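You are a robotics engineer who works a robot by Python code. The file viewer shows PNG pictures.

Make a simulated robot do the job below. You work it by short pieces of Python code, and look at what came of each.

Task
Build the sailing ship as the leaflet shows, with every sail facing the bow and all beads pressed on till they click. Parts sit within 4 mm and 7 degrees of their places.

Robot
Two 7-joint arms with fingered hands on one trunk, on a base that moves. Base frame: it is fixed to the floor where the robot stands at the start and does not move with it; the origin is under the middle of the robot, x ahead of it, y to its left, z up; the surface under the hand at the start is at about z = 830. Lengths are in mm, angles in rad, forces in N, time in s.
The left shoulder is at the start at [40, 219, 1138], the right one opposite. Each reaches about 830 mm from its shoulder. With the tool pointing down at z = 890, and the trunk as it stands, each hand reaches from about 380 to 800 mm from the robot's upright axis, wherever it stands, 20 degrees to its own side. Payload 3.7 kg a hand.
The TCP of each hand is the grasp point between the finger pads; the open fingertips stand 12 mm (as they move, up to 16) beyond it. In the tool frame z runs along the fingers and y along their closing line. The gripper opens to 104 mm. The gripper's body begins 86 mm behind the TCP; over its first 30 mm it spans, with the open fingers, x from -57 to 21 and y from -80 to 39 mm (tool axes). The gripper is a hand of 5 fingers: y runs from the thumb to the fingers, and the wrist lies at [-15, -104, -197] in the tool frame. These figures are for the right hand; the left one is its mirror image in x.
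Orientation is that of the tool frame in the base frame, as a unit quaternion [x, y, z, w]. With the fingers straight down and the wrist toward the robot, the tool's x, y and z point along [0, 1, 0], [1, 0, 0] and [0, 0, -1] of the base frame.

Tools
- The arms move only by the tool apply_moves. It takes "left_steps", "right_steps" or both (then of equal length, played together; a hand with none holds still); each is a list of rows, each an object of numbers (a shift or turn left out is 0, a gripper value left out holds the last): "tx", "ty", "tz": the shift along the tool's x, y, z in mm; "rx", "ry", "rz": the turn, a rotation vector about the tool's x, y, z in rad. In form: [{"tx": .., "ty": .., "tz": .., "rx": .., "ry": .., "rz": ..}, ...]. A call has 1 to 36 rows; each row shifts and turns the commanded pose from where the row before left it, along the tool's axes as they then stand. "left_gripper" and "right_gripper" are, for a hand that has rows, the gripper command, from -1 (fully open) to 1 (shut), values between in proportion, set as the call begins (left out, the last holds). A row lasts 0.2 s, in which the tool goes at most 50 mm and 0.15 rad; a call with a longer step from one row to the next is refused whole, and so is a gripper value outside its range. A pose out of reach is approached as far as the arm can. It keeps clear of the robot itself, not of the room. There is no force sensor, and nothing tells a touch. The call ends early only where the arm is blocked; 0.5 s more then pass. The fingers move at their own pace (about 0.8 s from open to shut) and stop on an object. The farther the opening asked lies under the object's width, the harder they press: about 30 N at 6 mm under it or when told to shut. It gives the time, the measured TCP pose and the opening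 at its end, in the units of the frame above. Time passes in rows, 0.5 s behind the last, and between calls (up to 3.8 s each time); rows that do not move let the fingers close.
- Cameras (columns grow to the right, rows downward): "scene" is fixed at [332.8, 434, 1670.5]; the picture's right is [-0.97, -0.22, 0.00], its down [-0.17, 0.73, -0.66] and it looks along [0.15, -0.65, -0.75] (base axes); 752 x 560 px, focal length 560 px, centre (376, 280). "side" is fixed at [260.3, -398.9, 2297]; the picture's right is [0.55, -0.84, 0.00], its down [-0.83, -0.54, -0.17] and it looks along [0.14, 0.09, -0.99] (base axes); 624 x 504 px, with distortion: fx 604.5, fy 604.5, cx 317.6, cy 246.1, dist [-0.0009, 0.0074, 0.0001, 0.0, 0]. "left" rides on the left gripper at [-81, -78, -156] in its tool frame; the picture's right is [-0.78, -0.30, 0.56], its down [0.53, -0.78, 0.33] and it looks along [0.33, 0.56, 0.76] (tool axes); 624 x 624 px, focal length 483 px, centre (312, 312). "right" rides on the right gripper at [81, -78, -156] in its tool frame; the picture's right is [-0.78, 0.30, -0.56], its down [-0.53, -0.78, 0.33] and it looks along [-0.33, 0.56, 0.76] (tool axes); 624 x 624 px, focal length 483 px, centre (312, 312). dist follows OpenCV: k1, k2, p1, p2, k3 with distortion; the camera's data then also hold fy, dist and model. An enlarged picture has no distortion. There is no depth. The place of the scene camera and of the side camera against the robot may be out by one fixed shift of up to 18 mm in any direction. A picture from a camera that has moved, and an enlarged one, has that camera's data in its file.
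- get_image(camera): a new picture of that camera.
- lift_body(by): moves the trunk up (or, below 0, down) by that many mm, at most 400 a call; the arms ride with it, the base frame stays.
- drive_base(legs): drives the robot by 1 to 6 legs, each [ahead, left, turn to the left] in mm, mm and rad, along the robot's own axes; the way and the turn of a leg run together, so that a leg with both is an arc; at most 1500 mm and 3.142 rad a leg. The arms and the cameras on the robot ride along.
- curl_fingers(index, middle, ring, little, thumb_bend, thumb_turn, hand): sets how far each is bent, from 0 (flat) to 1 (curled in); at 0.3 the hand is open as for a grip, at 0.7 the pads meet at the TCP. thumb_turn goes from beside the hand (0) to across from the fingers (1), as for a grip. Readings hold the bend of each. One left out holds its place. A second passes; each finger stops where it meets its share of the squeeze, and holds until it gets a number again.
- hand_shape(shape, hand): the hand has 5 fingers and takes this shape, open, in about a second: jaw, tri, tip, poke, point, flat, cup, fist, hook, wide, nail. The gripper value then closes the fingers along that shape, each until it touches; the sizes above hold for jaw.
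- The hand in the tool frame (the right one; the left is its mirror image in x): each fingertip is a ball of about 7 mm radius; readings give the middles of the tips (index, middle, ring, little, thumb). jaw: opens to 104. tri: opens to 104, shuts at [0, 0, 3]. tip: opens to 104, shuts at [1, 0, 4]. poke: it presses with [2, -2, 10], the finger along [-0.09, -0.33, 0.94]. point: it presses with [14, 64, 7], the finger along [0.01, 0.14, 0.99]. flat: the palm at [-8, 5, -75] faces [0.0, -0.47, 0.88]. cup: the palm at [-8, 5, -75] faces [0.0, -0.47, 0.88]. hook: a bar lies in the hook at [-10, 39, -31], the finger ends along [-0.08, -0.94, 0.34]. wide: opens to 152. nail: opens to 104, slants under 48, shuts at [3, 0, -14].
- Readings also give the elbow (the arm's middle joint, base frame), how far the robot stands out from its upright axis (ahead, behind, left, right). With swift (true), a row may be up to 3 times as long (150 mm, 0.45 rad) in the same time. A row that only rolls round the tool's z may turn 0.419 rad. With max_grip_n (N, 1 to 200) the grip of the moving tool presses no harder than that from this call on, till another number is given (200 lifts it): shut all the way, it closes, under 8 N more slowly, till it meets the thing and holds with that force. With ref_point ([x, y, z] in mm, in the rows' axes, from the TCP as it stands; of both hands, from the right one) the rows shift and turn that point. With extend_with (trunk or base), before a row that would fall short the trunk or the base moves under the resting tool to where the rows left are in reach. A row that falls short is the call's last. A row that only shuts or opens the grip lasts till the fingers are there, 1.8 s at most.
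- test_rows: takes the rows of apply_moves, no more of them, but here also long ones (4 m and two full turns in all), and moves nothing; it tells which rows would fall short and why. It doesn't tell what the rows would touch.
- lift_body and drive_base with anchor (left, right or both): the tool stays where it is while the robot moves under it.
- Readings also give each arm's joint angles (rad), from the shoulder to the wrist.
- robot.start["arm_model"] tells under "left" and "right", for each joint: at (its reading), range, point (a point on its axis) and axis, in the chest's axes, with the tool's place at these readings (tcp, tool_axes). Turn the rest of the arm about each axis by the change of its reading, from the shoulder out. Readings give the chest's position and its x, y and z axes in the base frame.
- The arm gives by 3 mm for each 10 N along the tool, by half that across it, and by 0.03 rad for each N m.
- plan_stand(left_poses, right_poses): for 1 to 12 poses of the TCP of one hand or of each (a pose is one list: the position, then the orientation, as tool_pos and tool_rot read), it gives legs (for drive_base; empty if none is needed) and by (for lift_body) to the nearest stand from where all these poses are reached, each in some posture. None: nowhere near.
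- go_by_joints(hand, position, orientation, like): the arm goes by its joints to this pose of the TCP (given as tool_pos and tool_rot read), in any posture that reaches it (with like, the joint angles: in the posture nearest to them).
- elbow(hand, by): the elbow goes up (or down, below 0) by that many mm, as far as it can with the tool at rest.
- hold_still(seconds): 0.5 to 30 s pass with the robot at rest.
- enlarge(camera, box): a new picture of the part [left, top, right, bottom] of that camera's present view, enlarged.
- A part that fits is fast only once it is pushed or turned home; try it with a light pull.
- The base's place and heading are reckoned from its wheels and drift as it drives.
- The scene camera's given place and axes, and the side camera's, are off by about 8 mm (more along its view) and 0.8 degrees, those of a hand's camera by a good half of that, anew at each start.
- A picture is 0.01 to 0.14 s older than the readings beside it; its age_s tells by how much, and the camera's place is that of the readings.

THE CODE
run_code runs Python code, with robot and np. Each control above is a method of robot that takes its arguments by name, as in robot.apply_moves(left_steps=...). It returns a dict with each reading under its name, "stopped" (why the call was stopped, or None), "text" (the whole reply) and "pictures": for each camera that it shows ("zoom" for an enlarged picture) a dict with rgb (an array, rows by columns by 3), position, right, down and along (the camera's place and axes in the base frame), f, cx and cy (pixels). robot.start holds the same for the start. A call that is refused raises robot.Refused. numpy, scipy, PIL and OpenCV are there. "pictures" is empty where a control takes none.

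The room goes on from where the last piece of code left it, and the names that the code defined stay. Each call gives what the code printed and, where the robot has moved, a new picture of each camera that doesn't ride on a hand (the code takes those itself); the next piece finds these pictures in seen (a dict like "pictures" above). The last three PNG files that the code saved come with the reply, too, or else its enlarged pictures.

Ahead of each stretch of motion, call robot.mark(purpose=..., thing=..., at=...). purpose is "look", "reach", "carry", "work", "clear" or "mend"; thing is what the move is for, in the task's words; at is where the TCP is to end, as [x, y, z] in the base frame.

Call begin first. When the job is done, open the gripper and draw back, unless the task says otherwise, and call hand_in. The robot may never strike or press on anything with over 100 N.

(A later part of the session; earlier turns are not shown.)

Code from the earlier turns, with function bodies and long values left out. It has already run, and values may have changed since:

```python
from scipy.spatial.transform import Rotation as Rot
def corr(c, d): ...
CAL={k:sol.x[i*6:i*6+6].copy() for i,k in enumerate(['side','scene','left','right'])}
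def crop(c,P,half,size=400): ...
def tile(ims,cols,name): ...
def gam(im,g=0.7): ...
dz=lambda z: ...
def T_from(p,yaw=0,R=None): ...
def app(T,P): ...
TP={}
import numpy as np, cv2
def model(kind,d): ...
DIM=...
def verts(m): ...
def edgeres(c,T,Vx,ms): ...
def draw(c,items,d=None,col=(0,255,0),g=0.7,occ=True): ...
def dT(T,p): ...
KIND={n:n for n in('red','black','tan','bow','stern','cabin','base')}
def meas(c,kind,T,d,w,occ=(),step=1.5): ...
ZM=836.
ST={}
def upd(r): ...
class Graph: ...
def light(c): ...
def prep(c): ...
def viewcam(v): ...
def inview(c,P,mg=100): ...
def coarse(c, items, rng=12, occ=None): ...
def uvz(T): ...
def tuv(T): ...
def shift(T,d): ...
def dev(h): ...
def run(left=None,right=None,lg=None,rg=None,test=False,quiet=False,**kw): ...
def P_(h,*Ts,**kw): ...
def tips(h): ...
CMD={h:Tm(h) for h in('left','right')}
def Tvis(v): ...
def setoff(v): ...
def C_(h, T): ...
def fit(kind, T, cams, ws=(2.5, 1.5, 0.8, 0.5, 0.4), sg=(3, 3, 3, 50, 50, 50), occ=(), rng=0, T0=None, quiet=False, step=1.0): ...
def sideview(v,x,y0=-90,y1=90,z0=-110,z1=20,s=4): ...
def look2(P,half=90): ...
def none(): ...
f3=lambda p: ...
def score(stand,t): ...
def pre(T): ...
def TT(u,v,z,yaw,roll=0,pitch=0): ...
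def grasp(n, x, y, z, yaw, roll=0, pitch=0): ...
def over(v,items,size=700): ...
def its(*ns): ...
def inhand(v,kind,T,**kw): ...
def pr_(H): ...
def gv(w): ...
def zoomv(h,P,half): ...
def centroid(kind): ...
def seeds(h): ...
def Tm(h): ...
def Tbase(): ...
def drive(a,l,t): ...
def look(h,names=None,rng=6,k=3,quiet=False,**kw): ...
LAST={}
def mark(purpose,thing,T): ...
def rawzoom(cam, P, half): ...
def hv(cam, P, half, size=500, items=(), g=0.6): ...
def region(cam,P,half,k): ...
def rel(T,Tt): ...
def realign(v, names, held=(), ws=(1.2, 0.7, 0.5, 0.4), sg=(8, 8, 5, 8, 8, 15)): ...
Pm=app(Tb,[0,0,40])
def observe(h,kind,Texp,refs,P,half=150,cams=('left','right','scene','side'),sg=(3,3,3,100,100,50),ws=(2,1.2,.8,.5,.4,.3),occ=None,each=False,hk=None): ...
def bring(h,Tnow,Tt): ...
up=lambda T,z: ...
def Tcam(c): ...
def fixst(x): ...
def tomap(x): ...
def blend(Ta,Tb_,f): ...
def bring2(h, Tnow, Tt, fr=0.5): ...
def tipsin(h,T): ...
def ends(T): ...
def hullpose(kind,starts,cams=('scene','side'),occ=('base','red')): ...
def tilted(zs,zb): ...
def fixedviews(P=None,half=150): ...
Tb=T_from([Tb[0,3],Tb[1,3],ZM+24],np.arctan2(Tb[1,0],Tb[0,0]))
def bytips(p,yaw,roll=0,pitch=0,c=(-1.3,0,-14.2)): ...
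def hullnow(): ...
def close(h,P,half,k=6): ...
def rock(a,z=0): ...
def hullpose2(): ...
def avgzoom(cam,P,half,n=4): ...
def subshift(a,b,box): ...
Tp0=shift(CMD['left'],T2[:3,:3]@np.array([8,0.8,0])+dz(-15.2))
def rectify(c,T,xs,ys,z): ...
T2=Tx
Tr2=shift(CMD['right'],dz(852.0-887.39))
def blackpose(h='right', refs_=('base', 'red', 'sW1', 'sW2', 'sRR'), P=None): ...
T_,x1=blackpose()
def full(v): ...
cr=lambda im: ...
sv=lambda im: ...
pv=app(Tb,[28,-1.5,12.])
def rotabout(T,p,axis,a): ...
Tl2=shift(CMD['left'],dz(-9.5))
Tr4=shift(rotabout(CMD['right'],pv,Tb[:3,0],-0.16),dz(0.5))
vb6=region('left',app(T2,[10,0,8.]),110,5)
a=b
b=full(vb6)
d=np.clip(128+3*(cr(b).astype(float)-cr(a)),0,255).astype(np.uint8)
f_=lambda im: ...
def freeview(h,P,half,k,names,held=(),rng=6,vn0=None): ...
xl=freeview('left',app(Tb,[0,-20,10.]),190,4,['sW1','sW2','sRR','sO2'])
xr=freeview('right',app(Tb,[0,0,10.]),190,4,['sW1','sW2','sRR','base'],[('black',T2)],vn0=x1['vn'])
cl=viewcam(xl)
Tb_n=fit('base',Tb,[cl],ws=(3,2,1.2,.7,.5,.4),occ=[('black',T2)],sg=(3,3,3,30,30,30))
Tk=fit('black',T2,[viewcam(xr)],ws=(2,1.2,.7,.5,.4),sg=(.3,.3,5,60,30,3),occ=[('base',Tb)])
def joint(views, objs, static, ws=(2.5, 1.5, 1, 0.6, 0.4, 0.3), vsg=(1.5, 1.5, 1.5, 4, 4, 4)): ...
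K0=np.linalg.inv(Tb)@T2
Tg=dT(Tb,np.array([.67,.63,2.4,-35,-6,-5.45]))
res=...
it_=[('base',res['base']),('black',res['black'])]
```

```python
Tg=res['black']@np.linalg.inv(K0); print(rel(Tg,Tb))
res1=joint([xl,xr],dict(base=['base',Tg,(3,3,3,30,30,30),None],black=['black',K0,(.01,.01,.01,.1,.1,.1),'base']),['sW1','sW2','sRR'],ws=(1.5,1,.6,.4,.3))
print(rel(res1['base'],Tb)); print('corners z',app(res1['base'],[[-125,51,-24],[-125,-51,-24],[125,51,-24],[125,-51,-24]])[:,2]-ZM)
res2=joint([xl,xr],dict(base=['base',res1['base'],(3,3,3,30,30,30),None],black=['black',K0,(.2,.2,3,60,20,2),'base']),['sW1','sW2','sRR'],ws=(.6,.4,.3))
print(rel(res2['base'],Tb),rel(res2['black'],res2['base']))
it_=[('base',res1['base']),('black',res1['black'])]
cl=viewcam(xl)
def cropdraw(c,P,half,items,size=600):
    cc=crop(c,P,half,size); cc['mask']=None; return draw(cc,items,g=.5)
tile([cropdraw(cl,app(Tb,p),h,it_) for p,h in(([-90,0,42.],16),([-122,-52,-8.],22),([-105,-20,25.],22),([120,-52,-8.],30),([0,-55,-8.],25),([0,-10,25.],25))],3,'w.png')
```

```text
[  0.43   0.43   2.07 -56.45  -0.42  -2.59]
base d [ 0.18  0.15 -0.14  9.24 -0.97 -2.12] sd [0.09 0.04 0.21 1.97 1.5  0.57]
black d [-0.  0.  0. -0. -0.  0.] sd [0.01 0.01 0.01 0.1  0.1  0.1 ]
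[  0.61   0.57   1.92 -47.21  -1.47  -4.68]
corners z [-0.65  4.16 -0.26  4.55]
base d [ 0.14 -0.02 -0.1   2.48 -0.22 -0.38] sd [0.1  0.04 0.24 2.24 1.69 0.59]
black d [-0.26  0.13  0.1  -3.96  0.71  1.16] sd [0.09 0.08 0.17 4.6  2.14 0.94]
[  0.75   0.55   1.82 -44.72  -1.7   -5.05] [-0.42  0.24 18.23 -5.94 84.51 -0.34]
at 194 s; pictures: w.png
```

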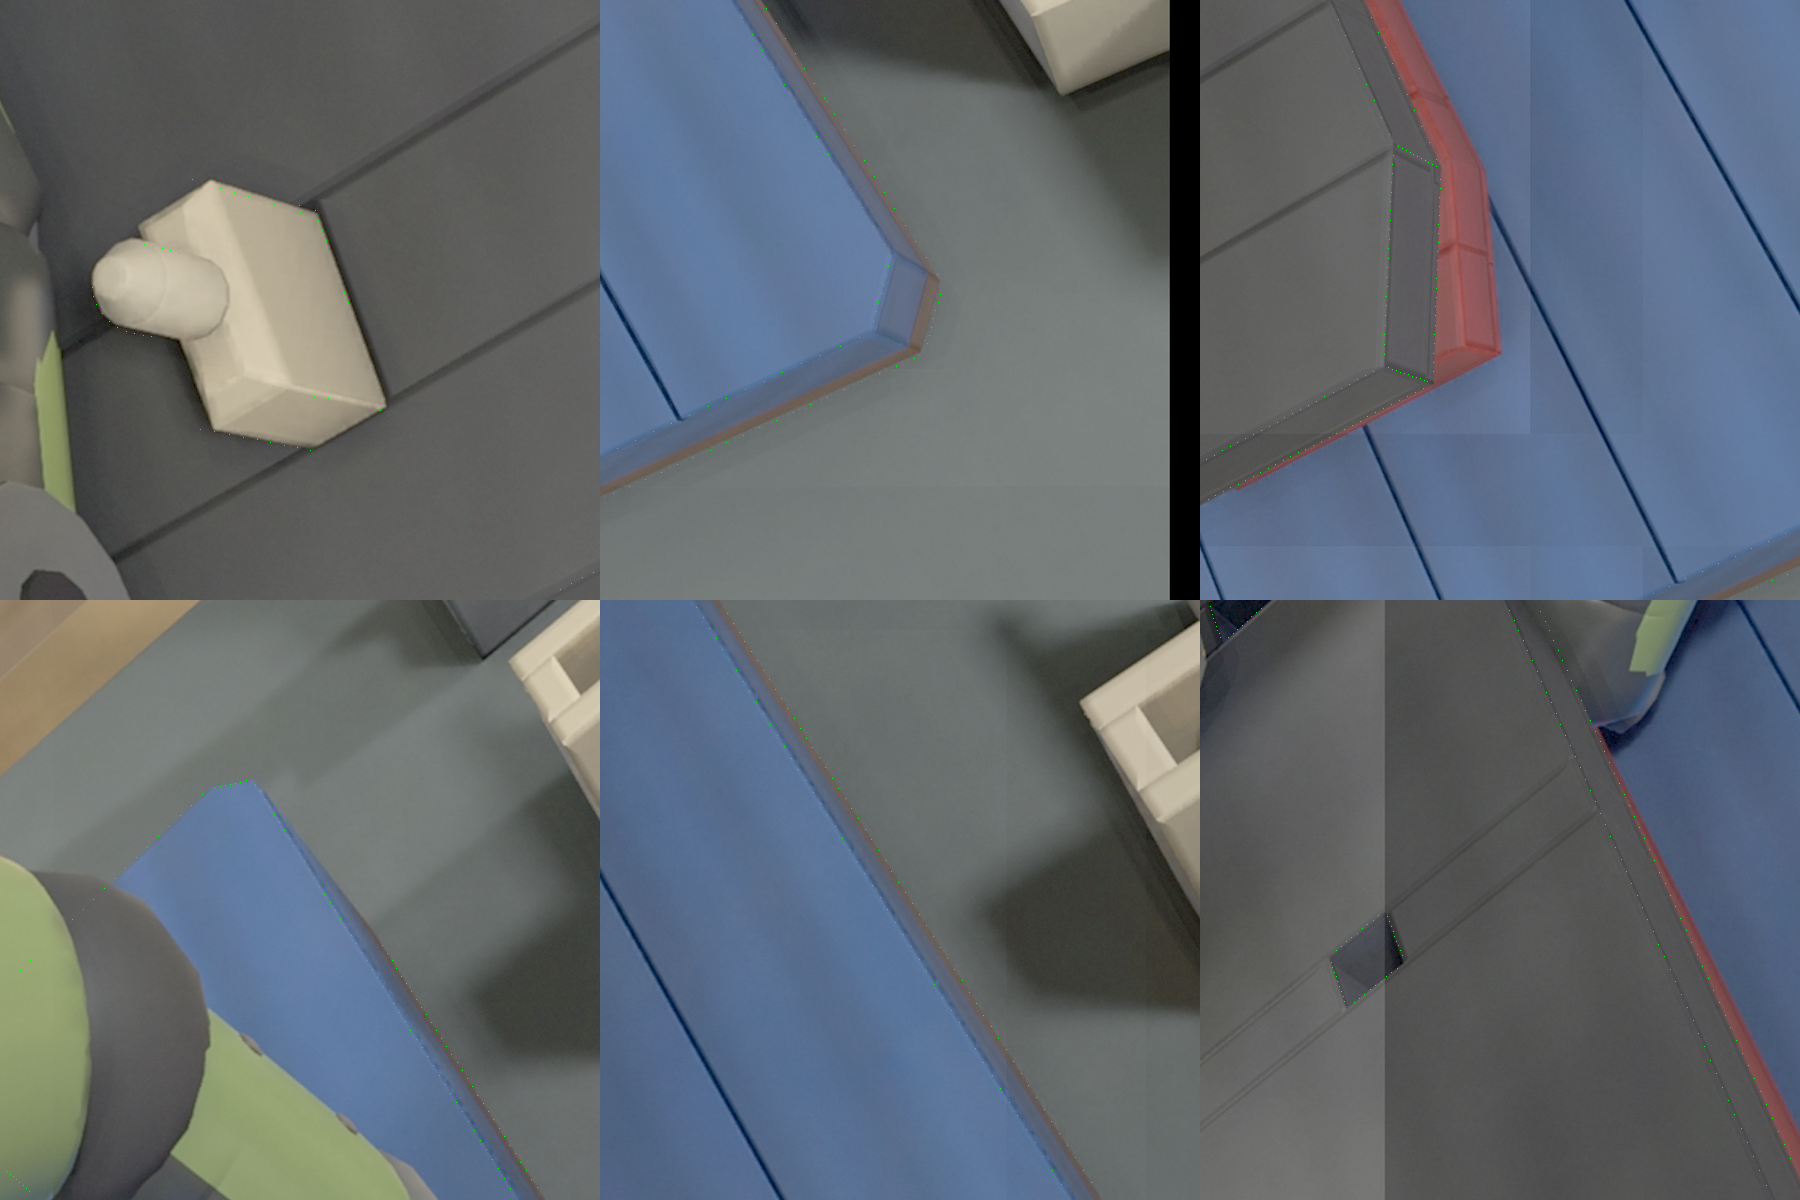

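```python
Tr5=shift(Tr2,dz(5.5)); Tl3=shift(Tp0,dz(-6))
mark('mend','black hull',Tr5)
run(left=P_('left',Tl3,vmax=5,acc=3,n=6),right=P_('right',Tr5,vmax=8,wmax=0.04,acc=6,n=6))
Tl4=shift(Tp0,dz(45)); Tl5=TT(560,-170,965,-60)
mark('clear','black hull',Tl5)
run(left=P_('left',Tl4,Tl5,vmax=35,acc=12,rnd=15),right=P_('right',shift(Tr5,dz(4)),vmax=2,acc=2),rg=gv(56))
print(tips('right')[[0,4]])
xr=freeview('right',app(Tb,[0,0,10.]),190,4,['sW1','sW2','sRR'],[('black',T2),('base',Tb)],vn0=x1['vn'],rng=3)
fv=fixedviews(Pm,170)
res2=joint([xr]+list(fv),dict(base=['base',Tb,(3,3,.05,.3,.3,30),None],black=['black',K0,(.2,.2,3,60,20,2),'base']),['sW1','sW2','sRR','yR'],ws=(2.5,1.5,1,.6,.4,.3))
print(rel(res2['base'],Tb),rel(res2['black'],res2['base']))
it_=[('base',res2['base']),('black',res2['black'])]
tile([over(v,it_,700) for v in [xr]+list(fv)],3,'w.png')
```

```text
left t 195.8 rows 6 cmd [ 540.93 -298.72  877.84  -88.  ] dev [ -1.06   0.57   7.56 -11.24   2.93   6.9 ] w 0.2
right t 195.8 rows 6 cmd [ 522.79 -404.48  857.5     2.  ] dev [ 0.72 -1.77  2.2  -1.07 -1.69  5.42] w 27.0
left t 198.6 rows 8 cmd [ 560. -170.  965.  -60.] dev [-2.91  2.77  2.8   1.77  5.37  6.65] w 0.2
right t 198.6 rows 8 cmd [ 522.79 -404.48  861.5     2.  ] dev [ 0.29 -0.53  3.    0.44  4.45  5.42] w 58.7
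[[  0.   36.4  -6.6]
 [ -0.4 -39.1  -6.2]]
  right vn [-0.14 -0.21  0.5   1.7   0.57  0.09] n 35 mad 0.024
base d [ 0.46 -0.29 -0.   -0.04 -0.09 -3.43] sd [0.08 0.05 0.05 0.3  0.29 0.67]
black d [-0.14  0.05  0.31 22.35 -2.24  0.42] sd [0.1  0.09 0.18 4.86 2.61 1.15]
[ 0.46 -0.29 -0.   -0.04 -0.09 -3.43] [-0.29  0.16 18.43 20.32 81.53 -2.18]
at 224 s; pictures: scene, side
```

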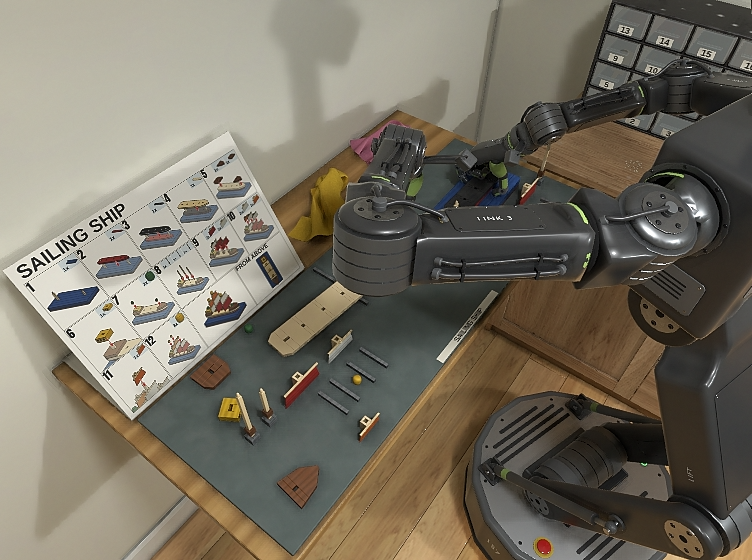

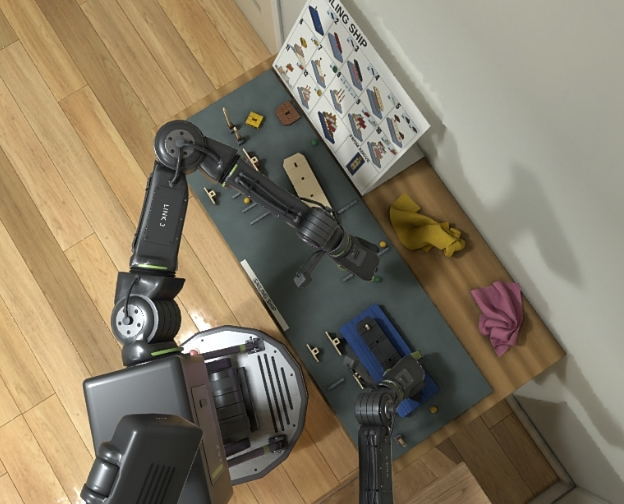

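```python
Tb=res2['base']; TP['base']=Tb; TP['red']=Tb.copy(); T2=res2['black']
r=upd(robot.get_image(camera='side')); print(ST['time'],dev('left'),dev('right'),ST['right_width'])
xr=freeview('right',app(Tb,[0,0,10.]),190,3,['sW1','sW2','sRR','base'],[('black',T2)],vn0=xr['vn'],rng=2)
xl=freeview('left',app(Tb,[-20,0,10.]),170,5,['sW1','sW2','sRR','base','gM'],[('black',T2)],rng=5)
res2=joint([xr,xl],dict(base=['base',Tb,(3,3,.05,.3,.3,30),None],black=['black',K0,(.2,.2,3,60,20,2),'base']),['sW1','sW2','sRR','yR'],ws=(1.5,1,.6,.4,.3))
print(rel(res2['base'],Tb),rel(res2['black'],res2['base']))
it_=[('base',res2['base']),('black',res2['black'])]
tile([over(v,it_,1000) for v in [xr,xl]],2,'w.png'); print(ST['time'])
```

```text
198.6 [-2.91  2.77  2.8   1.77  5.37  6.65] [ 0.29 -0.53  3.    0.44  4.45  5.42] 58.7
  right vn [ 0.46 -1.99  1.16  1.55  1.21 -4.61] n 180 mad 0.064
  left vn [-0.97  0.86 -0.55  1.09  1.02 -3.32] n 353 mad 0.05
base d [ 0.67 -0.15 -0.    0.05  0.   -1.49] sd [0.19 0.05 0.05 0.3  0.3  2.13]
black d [-0.11  0.09 -0.08 -0.98 -0.51  0.47] sd [0.11 0.08 0.17 3.85 1.82 0.89]
[ 0.67 -0.15 -0.    0.05  0.   -1.49] [-0.29  0.2  18.04 -2.99 83.28 -1.15]
198.6
at 250 s; pictures: w.png
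```

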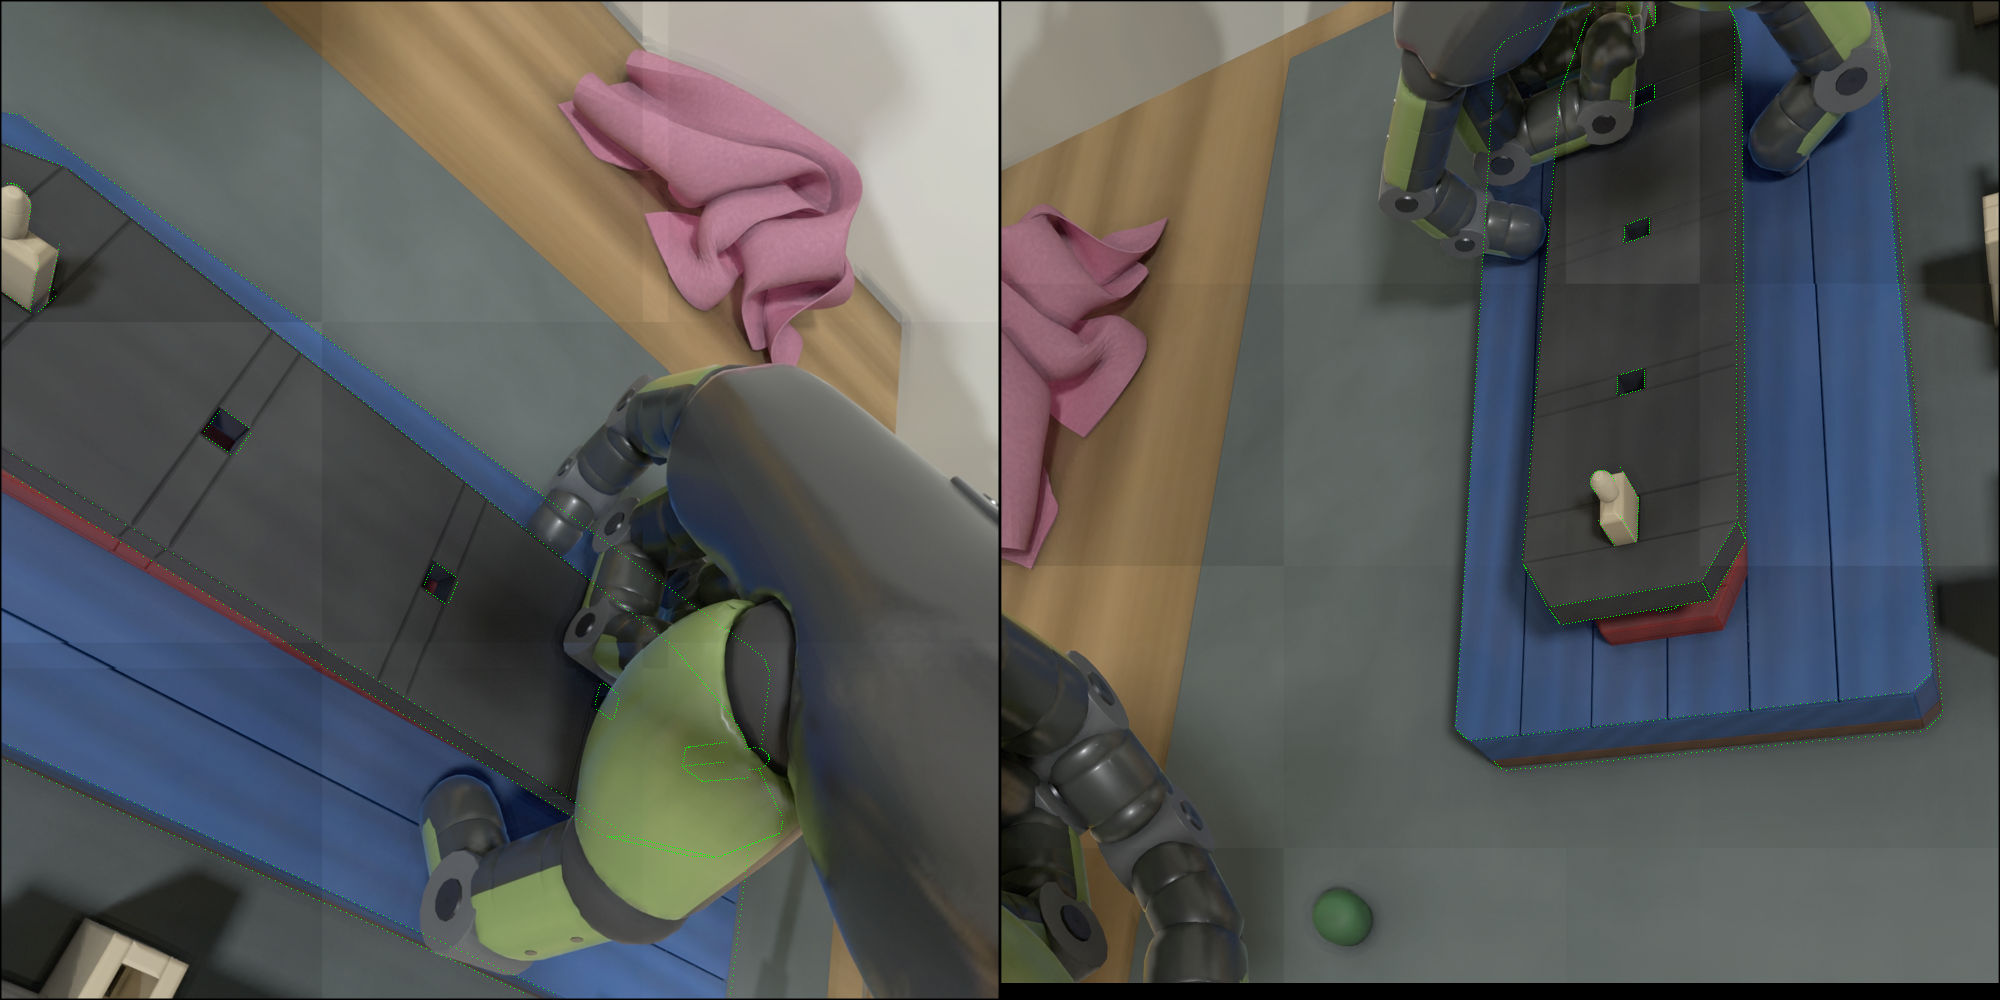

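```python
Tb=res2['base']; TP['base']=Tb; TP['red']=Tb.copy(); T2=res2['black']; K0=np.linalg.inv(Tb)@T2
LAST['left']=xl; setoff(xl); LAST['right']=xr; setoff(xr)
print(app(np.linalg.inv(Tb)@Tvis(xr),tips('right'))[[0,4]])
Ts=C_('right',bytips(app(Tb,[-64,0,29.5]),2-23.5,0,0,c=(1.3,0,-14.0))); print(tuv(Ts))
mark('mend','black hull',Ts)
run(right=P_('right',shift(Ts,-Tb[:3,0]*-60+dz(2)),shift(Ts,dz(0)),vmax=25,acc=10,rnd=10),rg=gv(53))
xr=freeview('right',app(Tb,[-64,0,20.]),110,3,['sW1','sW2','sO2','base'],[('black',T2)],vn0=xr['vn'],rng=3)
print(app(np.linalg.inv(T2)@Tvis(xr),tips('right'))[[0,4]],tips('right')[[0,4]])
pq=app(T2,[-64,0,4])
tile([hv('right',pq,60,800),hv('left',pq,60,800)],2,'w.png')
```

```text
[[ 29.03  39.49   8.26]
 [ 30.17 -36.     8.11]]
[ 516.96 -312.52  875.22    1.72]
right t 252.0 rows 6 cmd [ 516.96 -312.52  875.22    1.72] dev [ 0.55  0.83  1.18  3.51  2.77 -1.28] w 53.8
  right vn [ 0.57 -0.42 -0.01  5.08  3.49  3.93] n 89 mad 0.071
[[-61.95  33.6    3.42]
 [-62.67 -35.71   3.59]] [[ -0.9  34.2  -9.9]
 [ -0.3 -35.1 -10.9]]
at 262 s; pictures: scene, side, w.png
```

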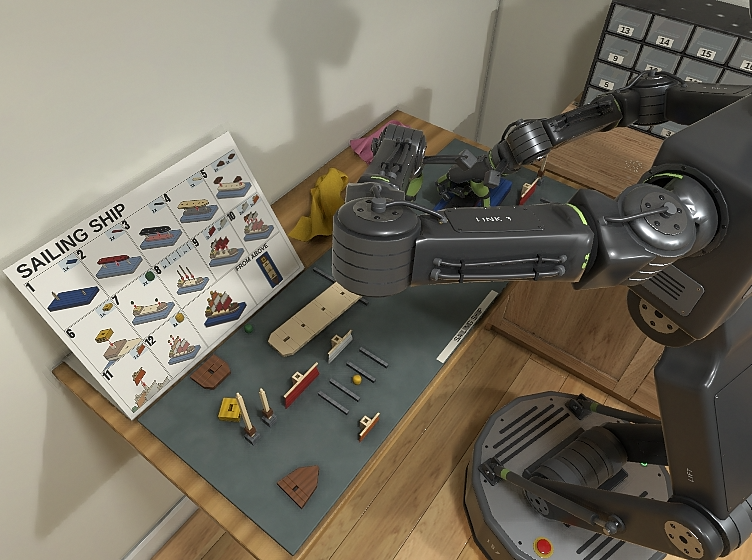

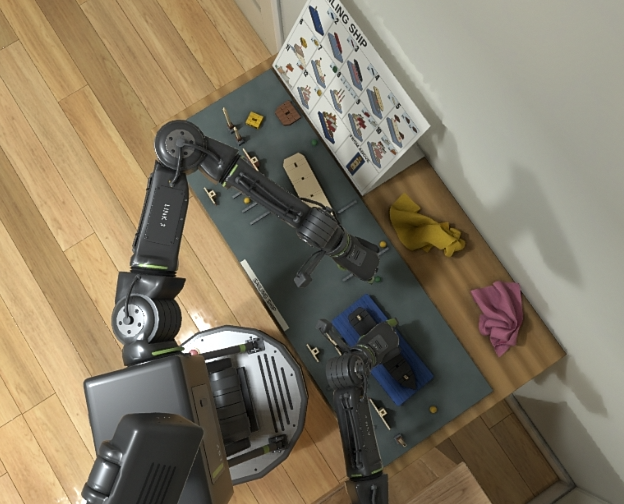

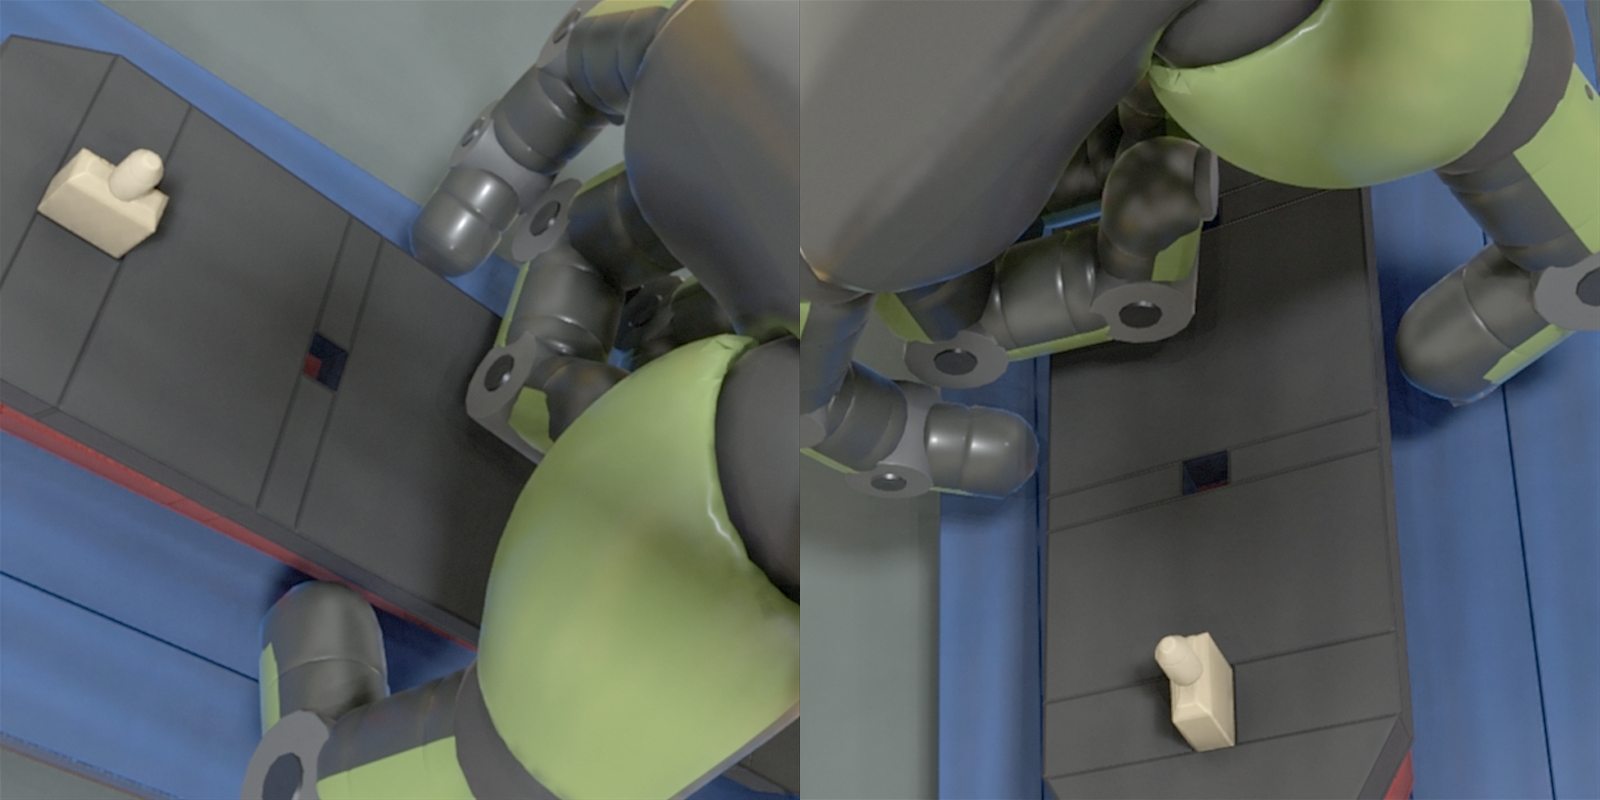

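```python
Ts2=shift(CMD['right'],Tb[:3,1]*0.6+dz(-2.2))
Ts3=shift(Ts2,dz(-8))
mark('mend','black hull',Ts3)
run(right=[Ts2],rg=1,max_grip_n=30); print(tips('right')[[0,4]])
run(right=P_('right',Ts3,vmax=2,acc=1.5)+[Ts3]*3); print(tips('right')[[0,4]])
def bpose(k=4):
    global xl
    xl=freeview('left',app(Tb,[-70,0,15.]),75,k,['sW1','sW2','sRR','base','gM'],[('black',T2)],rng=2,vn0=xl['vn'])
    T=fit('black',T2,[viewcam(xl)],ws=(2,1.2,.7,.5,.4),sg=(.3,.3,10,30,60,3),quiet=True,occ=its('base')); print('black',rel(T,Tb),ends(T)[:,2]); return T
T_=bpose()
tile([hv('right',pq,60,800),hv('left',pq,60,800)],2,'w.png')
```

```text
right t 263.2 rows 1 cmd [ 517.56 -312.5   873.02    1.72] dev [ 0.25 -1.13 -0.12  3.51  2.77 -1.28] w 42.6
[[  1.5  27.6 -14.7]
 [  0.5 -29.6 -13.6]]
right t 265.3 rows 8 cmd [ 517.56 -312.5   865.02    1.72] dev [-0.39  0.33  6.58  5.36 -5.51 -1.28] w 41.7
[[  1.6  28.7 -14. ]
 [  1.9 -27.8 -14.8]]
  left vn [-2.63 -1.34  0.29 10.23  4.25 17.66] n 66 mad 0.103
black [ 0.22 -0.21 22.82 -4.09 21.6   4.75] [24.77 21.05]
at 272 s; pictures: scene, side, w.png
```

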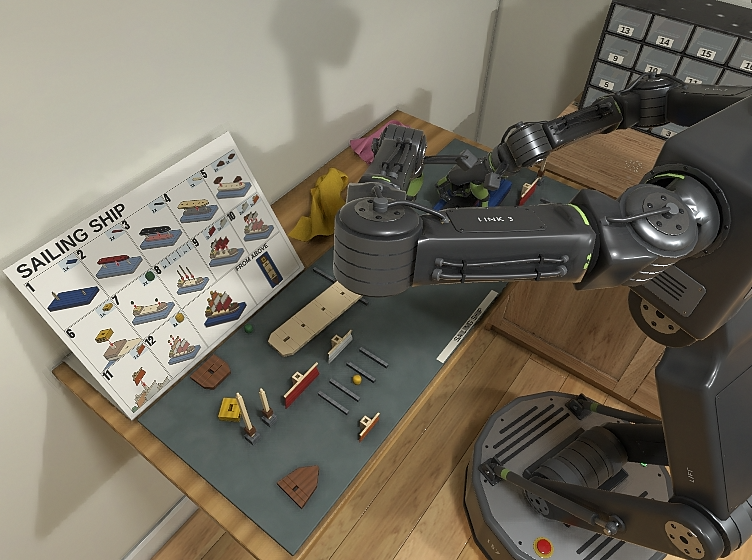

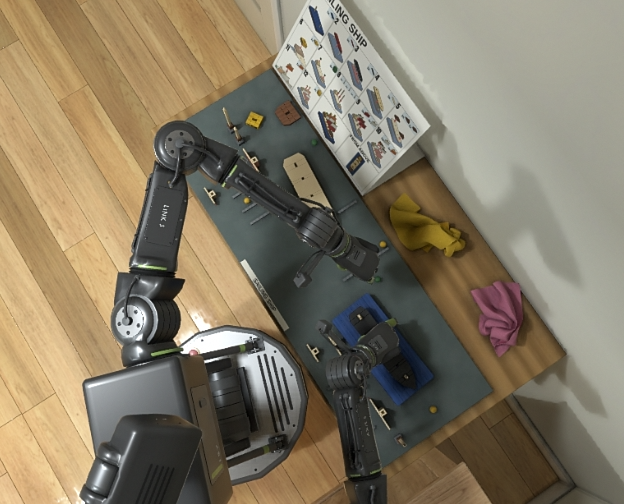

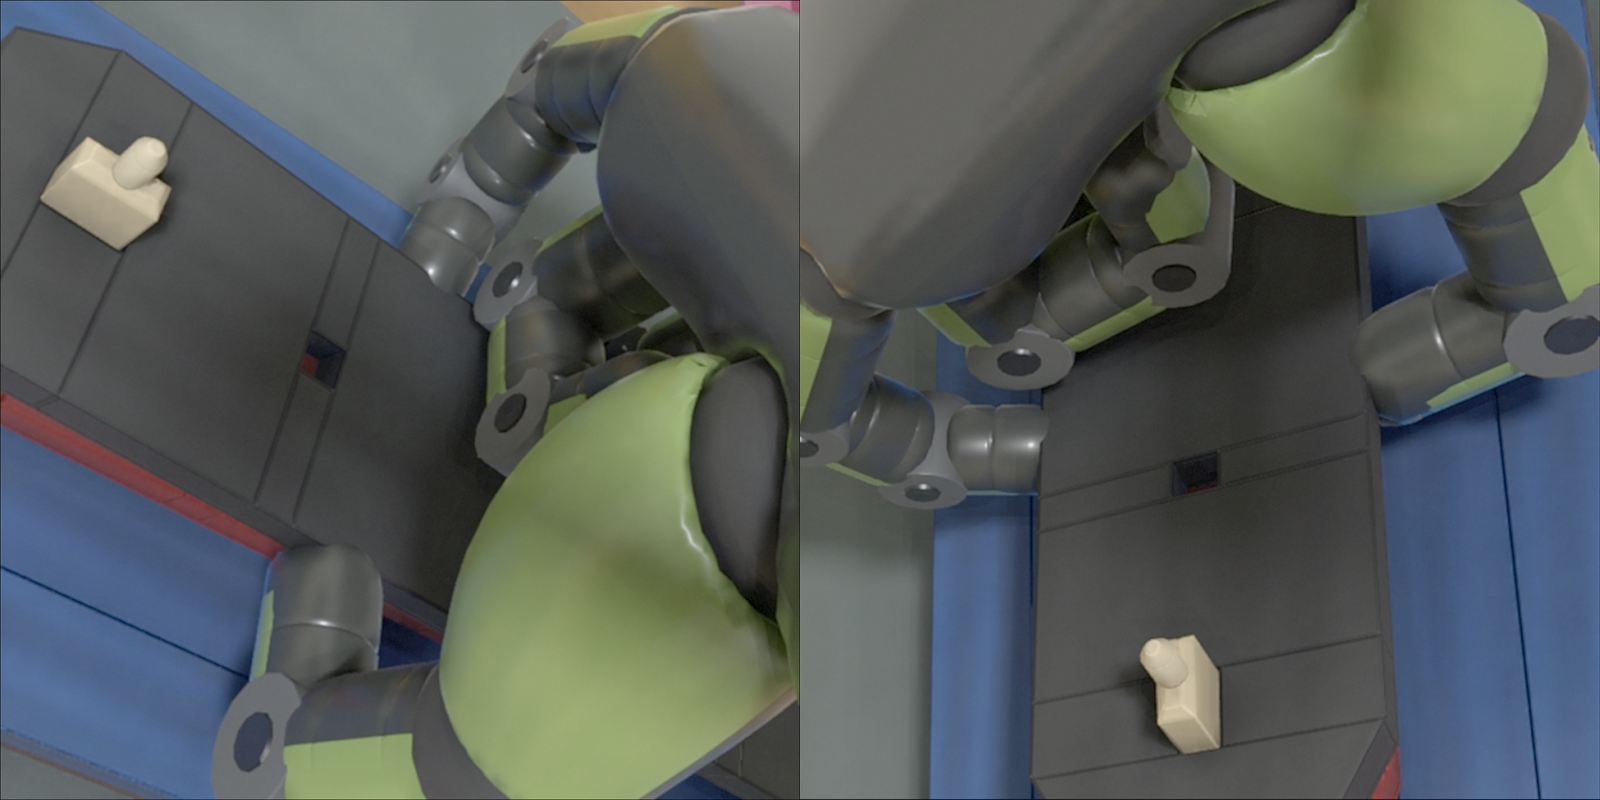

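```python
r=upd(robot.hold_still(seconds=0.5)); print(ST['time'],dev('right'),ST['right_width'],tips('right')[[0,4]])
xl=freeview('left',app(Tb,[-40,0,10.]),170,3,['sW1','sW2','sRR','base','gM'],[('black',T2)],rng=3)
xr=freeview('right',app(Tb,[-64,0,20.]),130,3,['sW1','sW2','sO2','base'],[('black',T2)],vn0=xr['vn'],rng=3)
res2=joint([xr,xl],dict(base=['base',Tb,(3,3,.05,.3,.3,30),None],black=['black',K0,(.2,.2,3,60,20,2),'base']),['sW1','sW2','sRR','gM'],ws=(2,1.5,1,.6,.4,.3))
print(rel(res2['base'],Tb),rel(res2['black'],res2['base']))
print(app(np.linalg.inv(res2['black'])@Tvis(xr),tips('right'))[[0,4]])
it_=[('base',res2['base']),('black',res2['black'])]
tile([over(v,it_,900) for v in [xr,xl]],2,'w.png')
```

```text
274.0 [-0.17  0.32  6.48  0.29 -2.3   3.15] 41.8 [[  1.6  28.3 -14.6]
 [  1.8 -26.8 -15. ]]
  left vn [-1.2   0.2   0.29 -2.81  0.95 -0.99] n 141 mad 0.055
  right vn [ 1.07 -3.21 -3.12  5.74  9.58  2.74] n 87 mad 0.11
base d [ 0.26  2.64  0.    0.04 -0.01 25.59] sd [0.1  0.13 0.05 0.3  0.3  1.45]
black d [ -0.12  -0.08   0.76  59.03 -11.95  -0.52] sd [0.15 0.14 0.25 7.25 2.95 1.37]
[ 0.26  2.64  0.    0.04 -0.01 25.59] [-0.35  0.12 18.8  55.98 71.27 -4.11]
[[-65.27  27.88   6.38]
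 [-66.72 -27.15   8.78]]
at 290 s; pictures: scene, side, w.png
```

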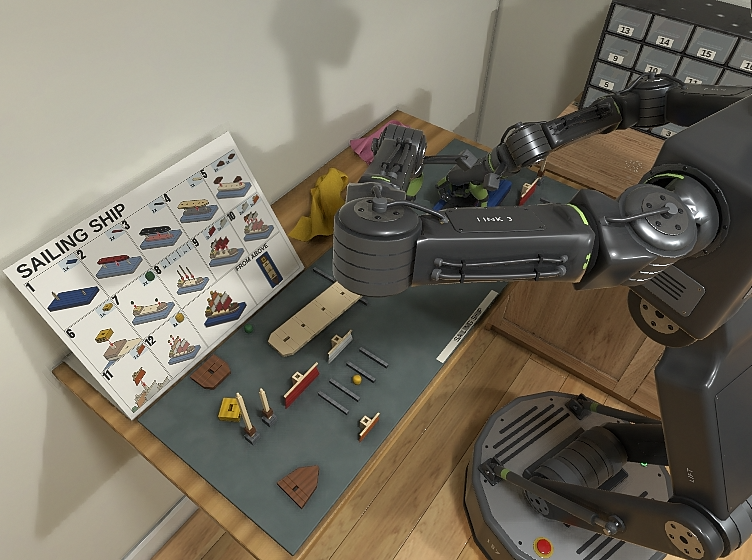

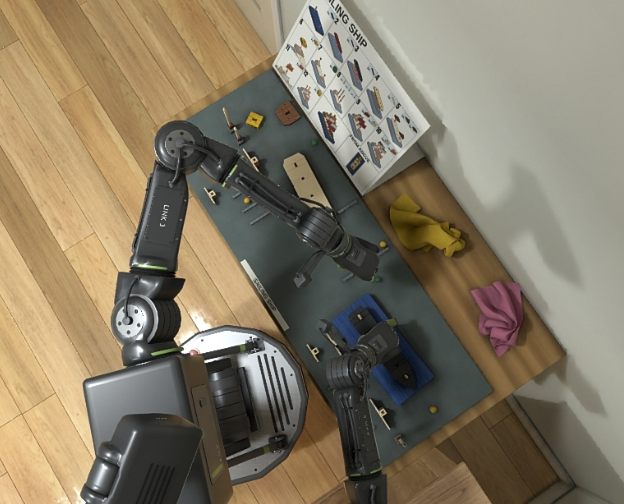

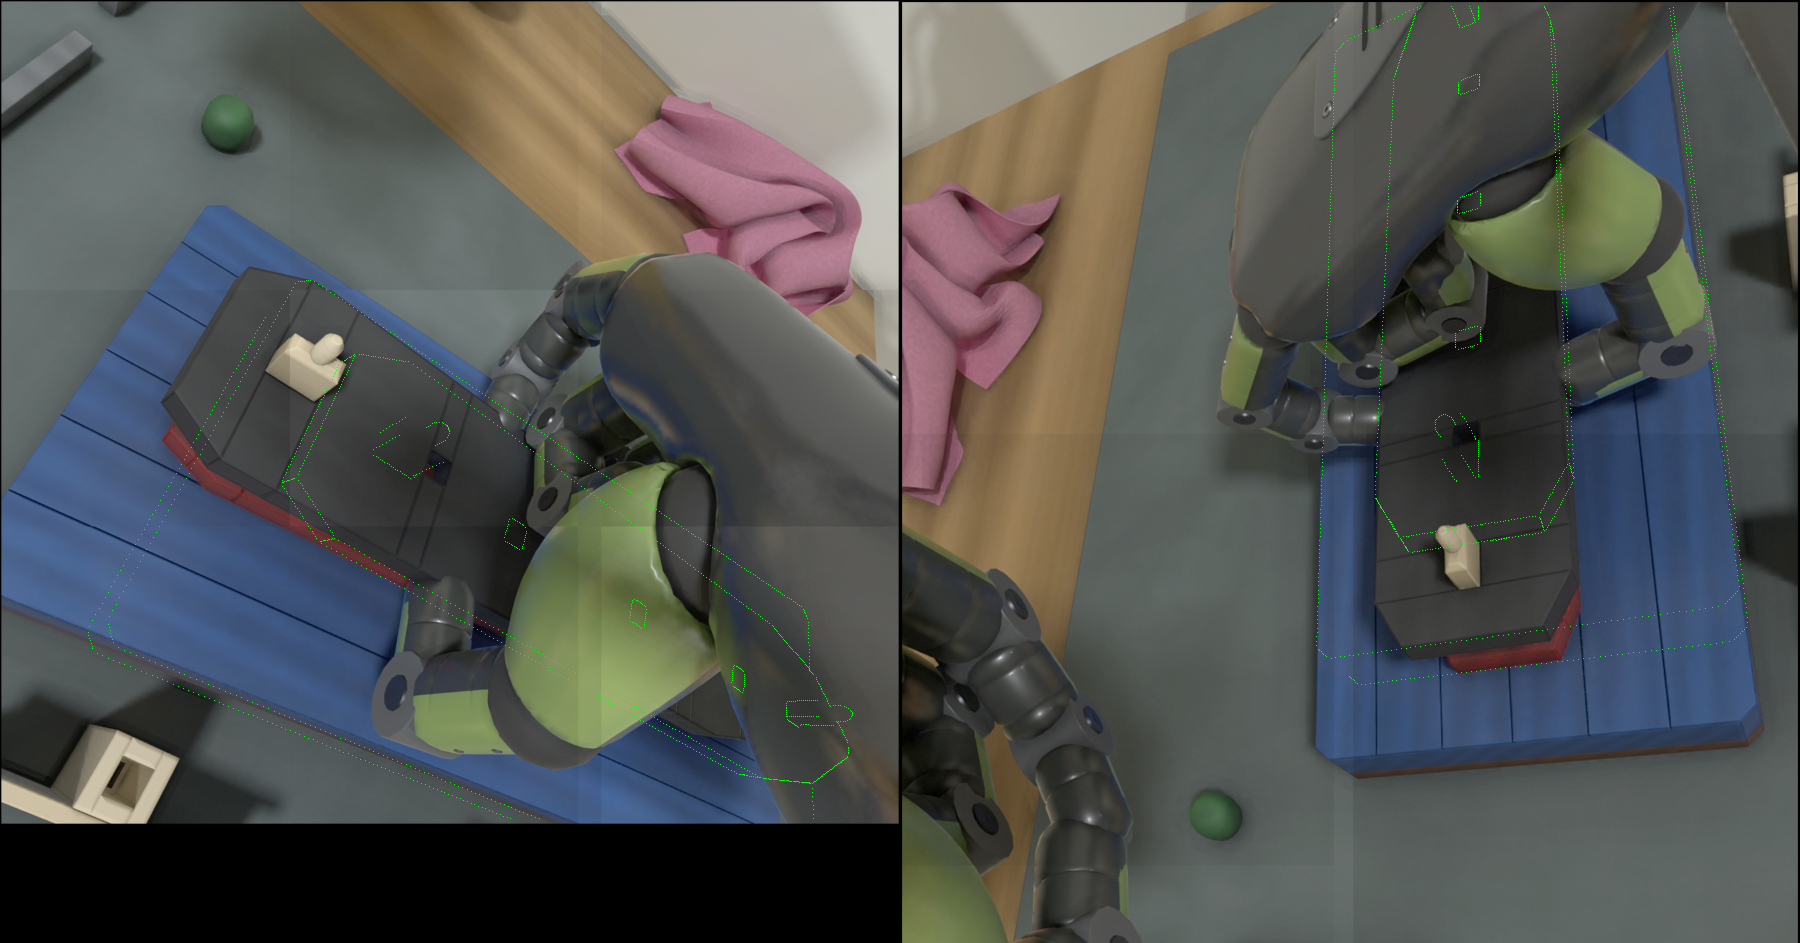

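```python
xl=freeview('left',app(Tb,[-40,0,10.]),200,3,['sW1','sW2','sRR','gM'],rng=3)
xr=freeview('right',app(Tb,[-84,0,20.]),170,3,['sW1','sW2','sO2','gM'],rng=3)
Tg=shift(Tb,-32*Tb[:3,0]); s,z=coarse(viewcam(xl),[('base',Tg),('black',Tg@K0)],10); print(s)
c=viewcam(xl); d=s[0]*np.array(c['right'])+s[1]*np.array(c['down']); al=np.array(c['along']); Tg=shift(Tg,d-al*d[2]/al[2])
r1=joint([xr,xl],dict(base=['base',Tg,(5,5,.05,.3,.3,50),None],black=['black',K0,(.01,.01,.01,.1,.1,.1),'base']),['sW1','sW2','sRR','gM'],ws=(4,3,2,1.5,1,.6))
res2=joint([xr,xl],dict(base=['base',r1['base'],(3,3,.05,.3,.3,30),None],black=['black',K0,(.2,.2,3,60,20,2),'base']),['sW1','sW2','sRR','gM'],ws=(1,.6,.4,.3))
print(rel(res2['base'],Tb),uvz(res2['base']),rel(res2['black'],res2['base']))
print(app(np.linalg.inv(res2['black'])@Tvis(xr),tips('right')))
it_=[('base',res2['base']),('black',res2['black'])]
tile([over(v,it_,900) for v in [xr,xl]],2,'w.png')
```

```text
left vn [-1.05  0.96  0.36 -0.36  0.69 -1.49] n 97 mad 0.032
  right vn [ 0.71 -1.34  1.83  4.46  0.38 -0.72] n 120 mad 0.034
[ 1.  -2.5]
base d [-0.33  4.17 -0.02 -0.04 -0.13 43.09] sd [0.05 0.05 0.05 0.29 0.29 0.59]
black d [-0.    0.   -0.    0.   -0.01  0.  ] sd [0.01 0.01 0.01 0.1  0.1  0.1 ]
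base d [-0.01  0.01 -0.02 -0.01 -0.02 -0.21] sd [0.06 0.04 0.05 0.29 0.29 0.63]
black d [-0.1   0.    0.1   2.89 -0.86  0.37] sd [0.07 0.08 0.28 4.16 2.8  0.8 ]
[-29.77   3.33  -0.04  -0.05  -0.15  42.88] [ 523.73 -344.49  861.25  -85.82] [-0.38  0.2  18.15 -0.08 82.42 -0.9 ]
[[-33.9   26.5    3.06]
 [-27.54  -4.83  46.93]
 [-12.69  -7.22  54.64]
 [ -0.98  -9.2   61.7 ]
 [-36.08 -28.56   2.96]]
at 309 s; pictures: w.png
```

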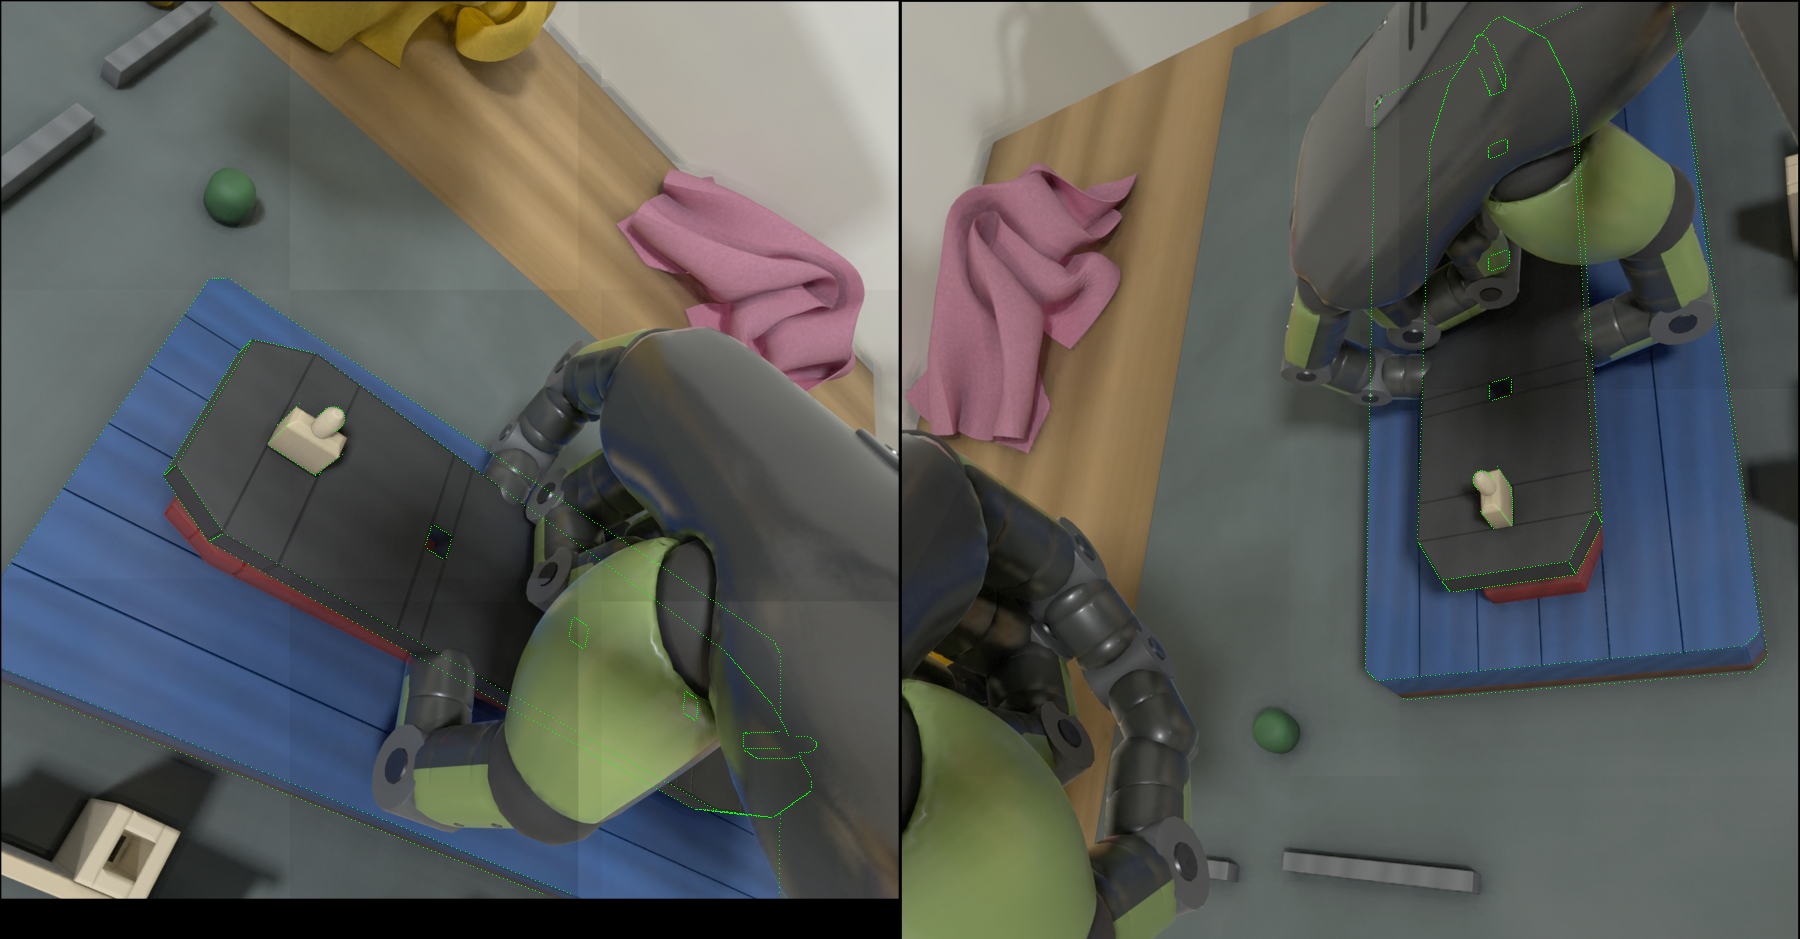

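```python
Tb=res2['base']; TP['base']=Tb; TP['red']=Tb.copy(); T2=Tb@K0; Pm=app(Tb,[0,0,40.])
LAST['left']=xl; LAST['right']=xr
pq=app(T2,[-25,0,14])
tile([hv('right',pq,42,900,g=.45),hv('left',pq,42,900,g=.45)],2,'w.png'); print(tips('right'),ST['right_bend'],ST['left_bend'],tips('left'))
```

```text
[[  1.6  28.3 -14.6]
 [ -9.4  -2.4 -58. ]
 [-24.9  -4.2 -64.5]
 [-37.2  -5.7 -70.6]
 [  1.8 -26.8 -15. ]] [0.64, 1.0, 1.0, 1.0, 0.44, 1.0] [0.77, 0.97, 0.98, 1.0, 0.98, 1.0] [[ -5.    1.2 -14.3]
 [  8.8  -4.  -53. ]
 [ 24.4  -6.8 -59.8]
 [ 36.6  -7.4 -67.1]
 [ -1.   -4.5 -15. ]]
at 313 s; pictures: w.png
```

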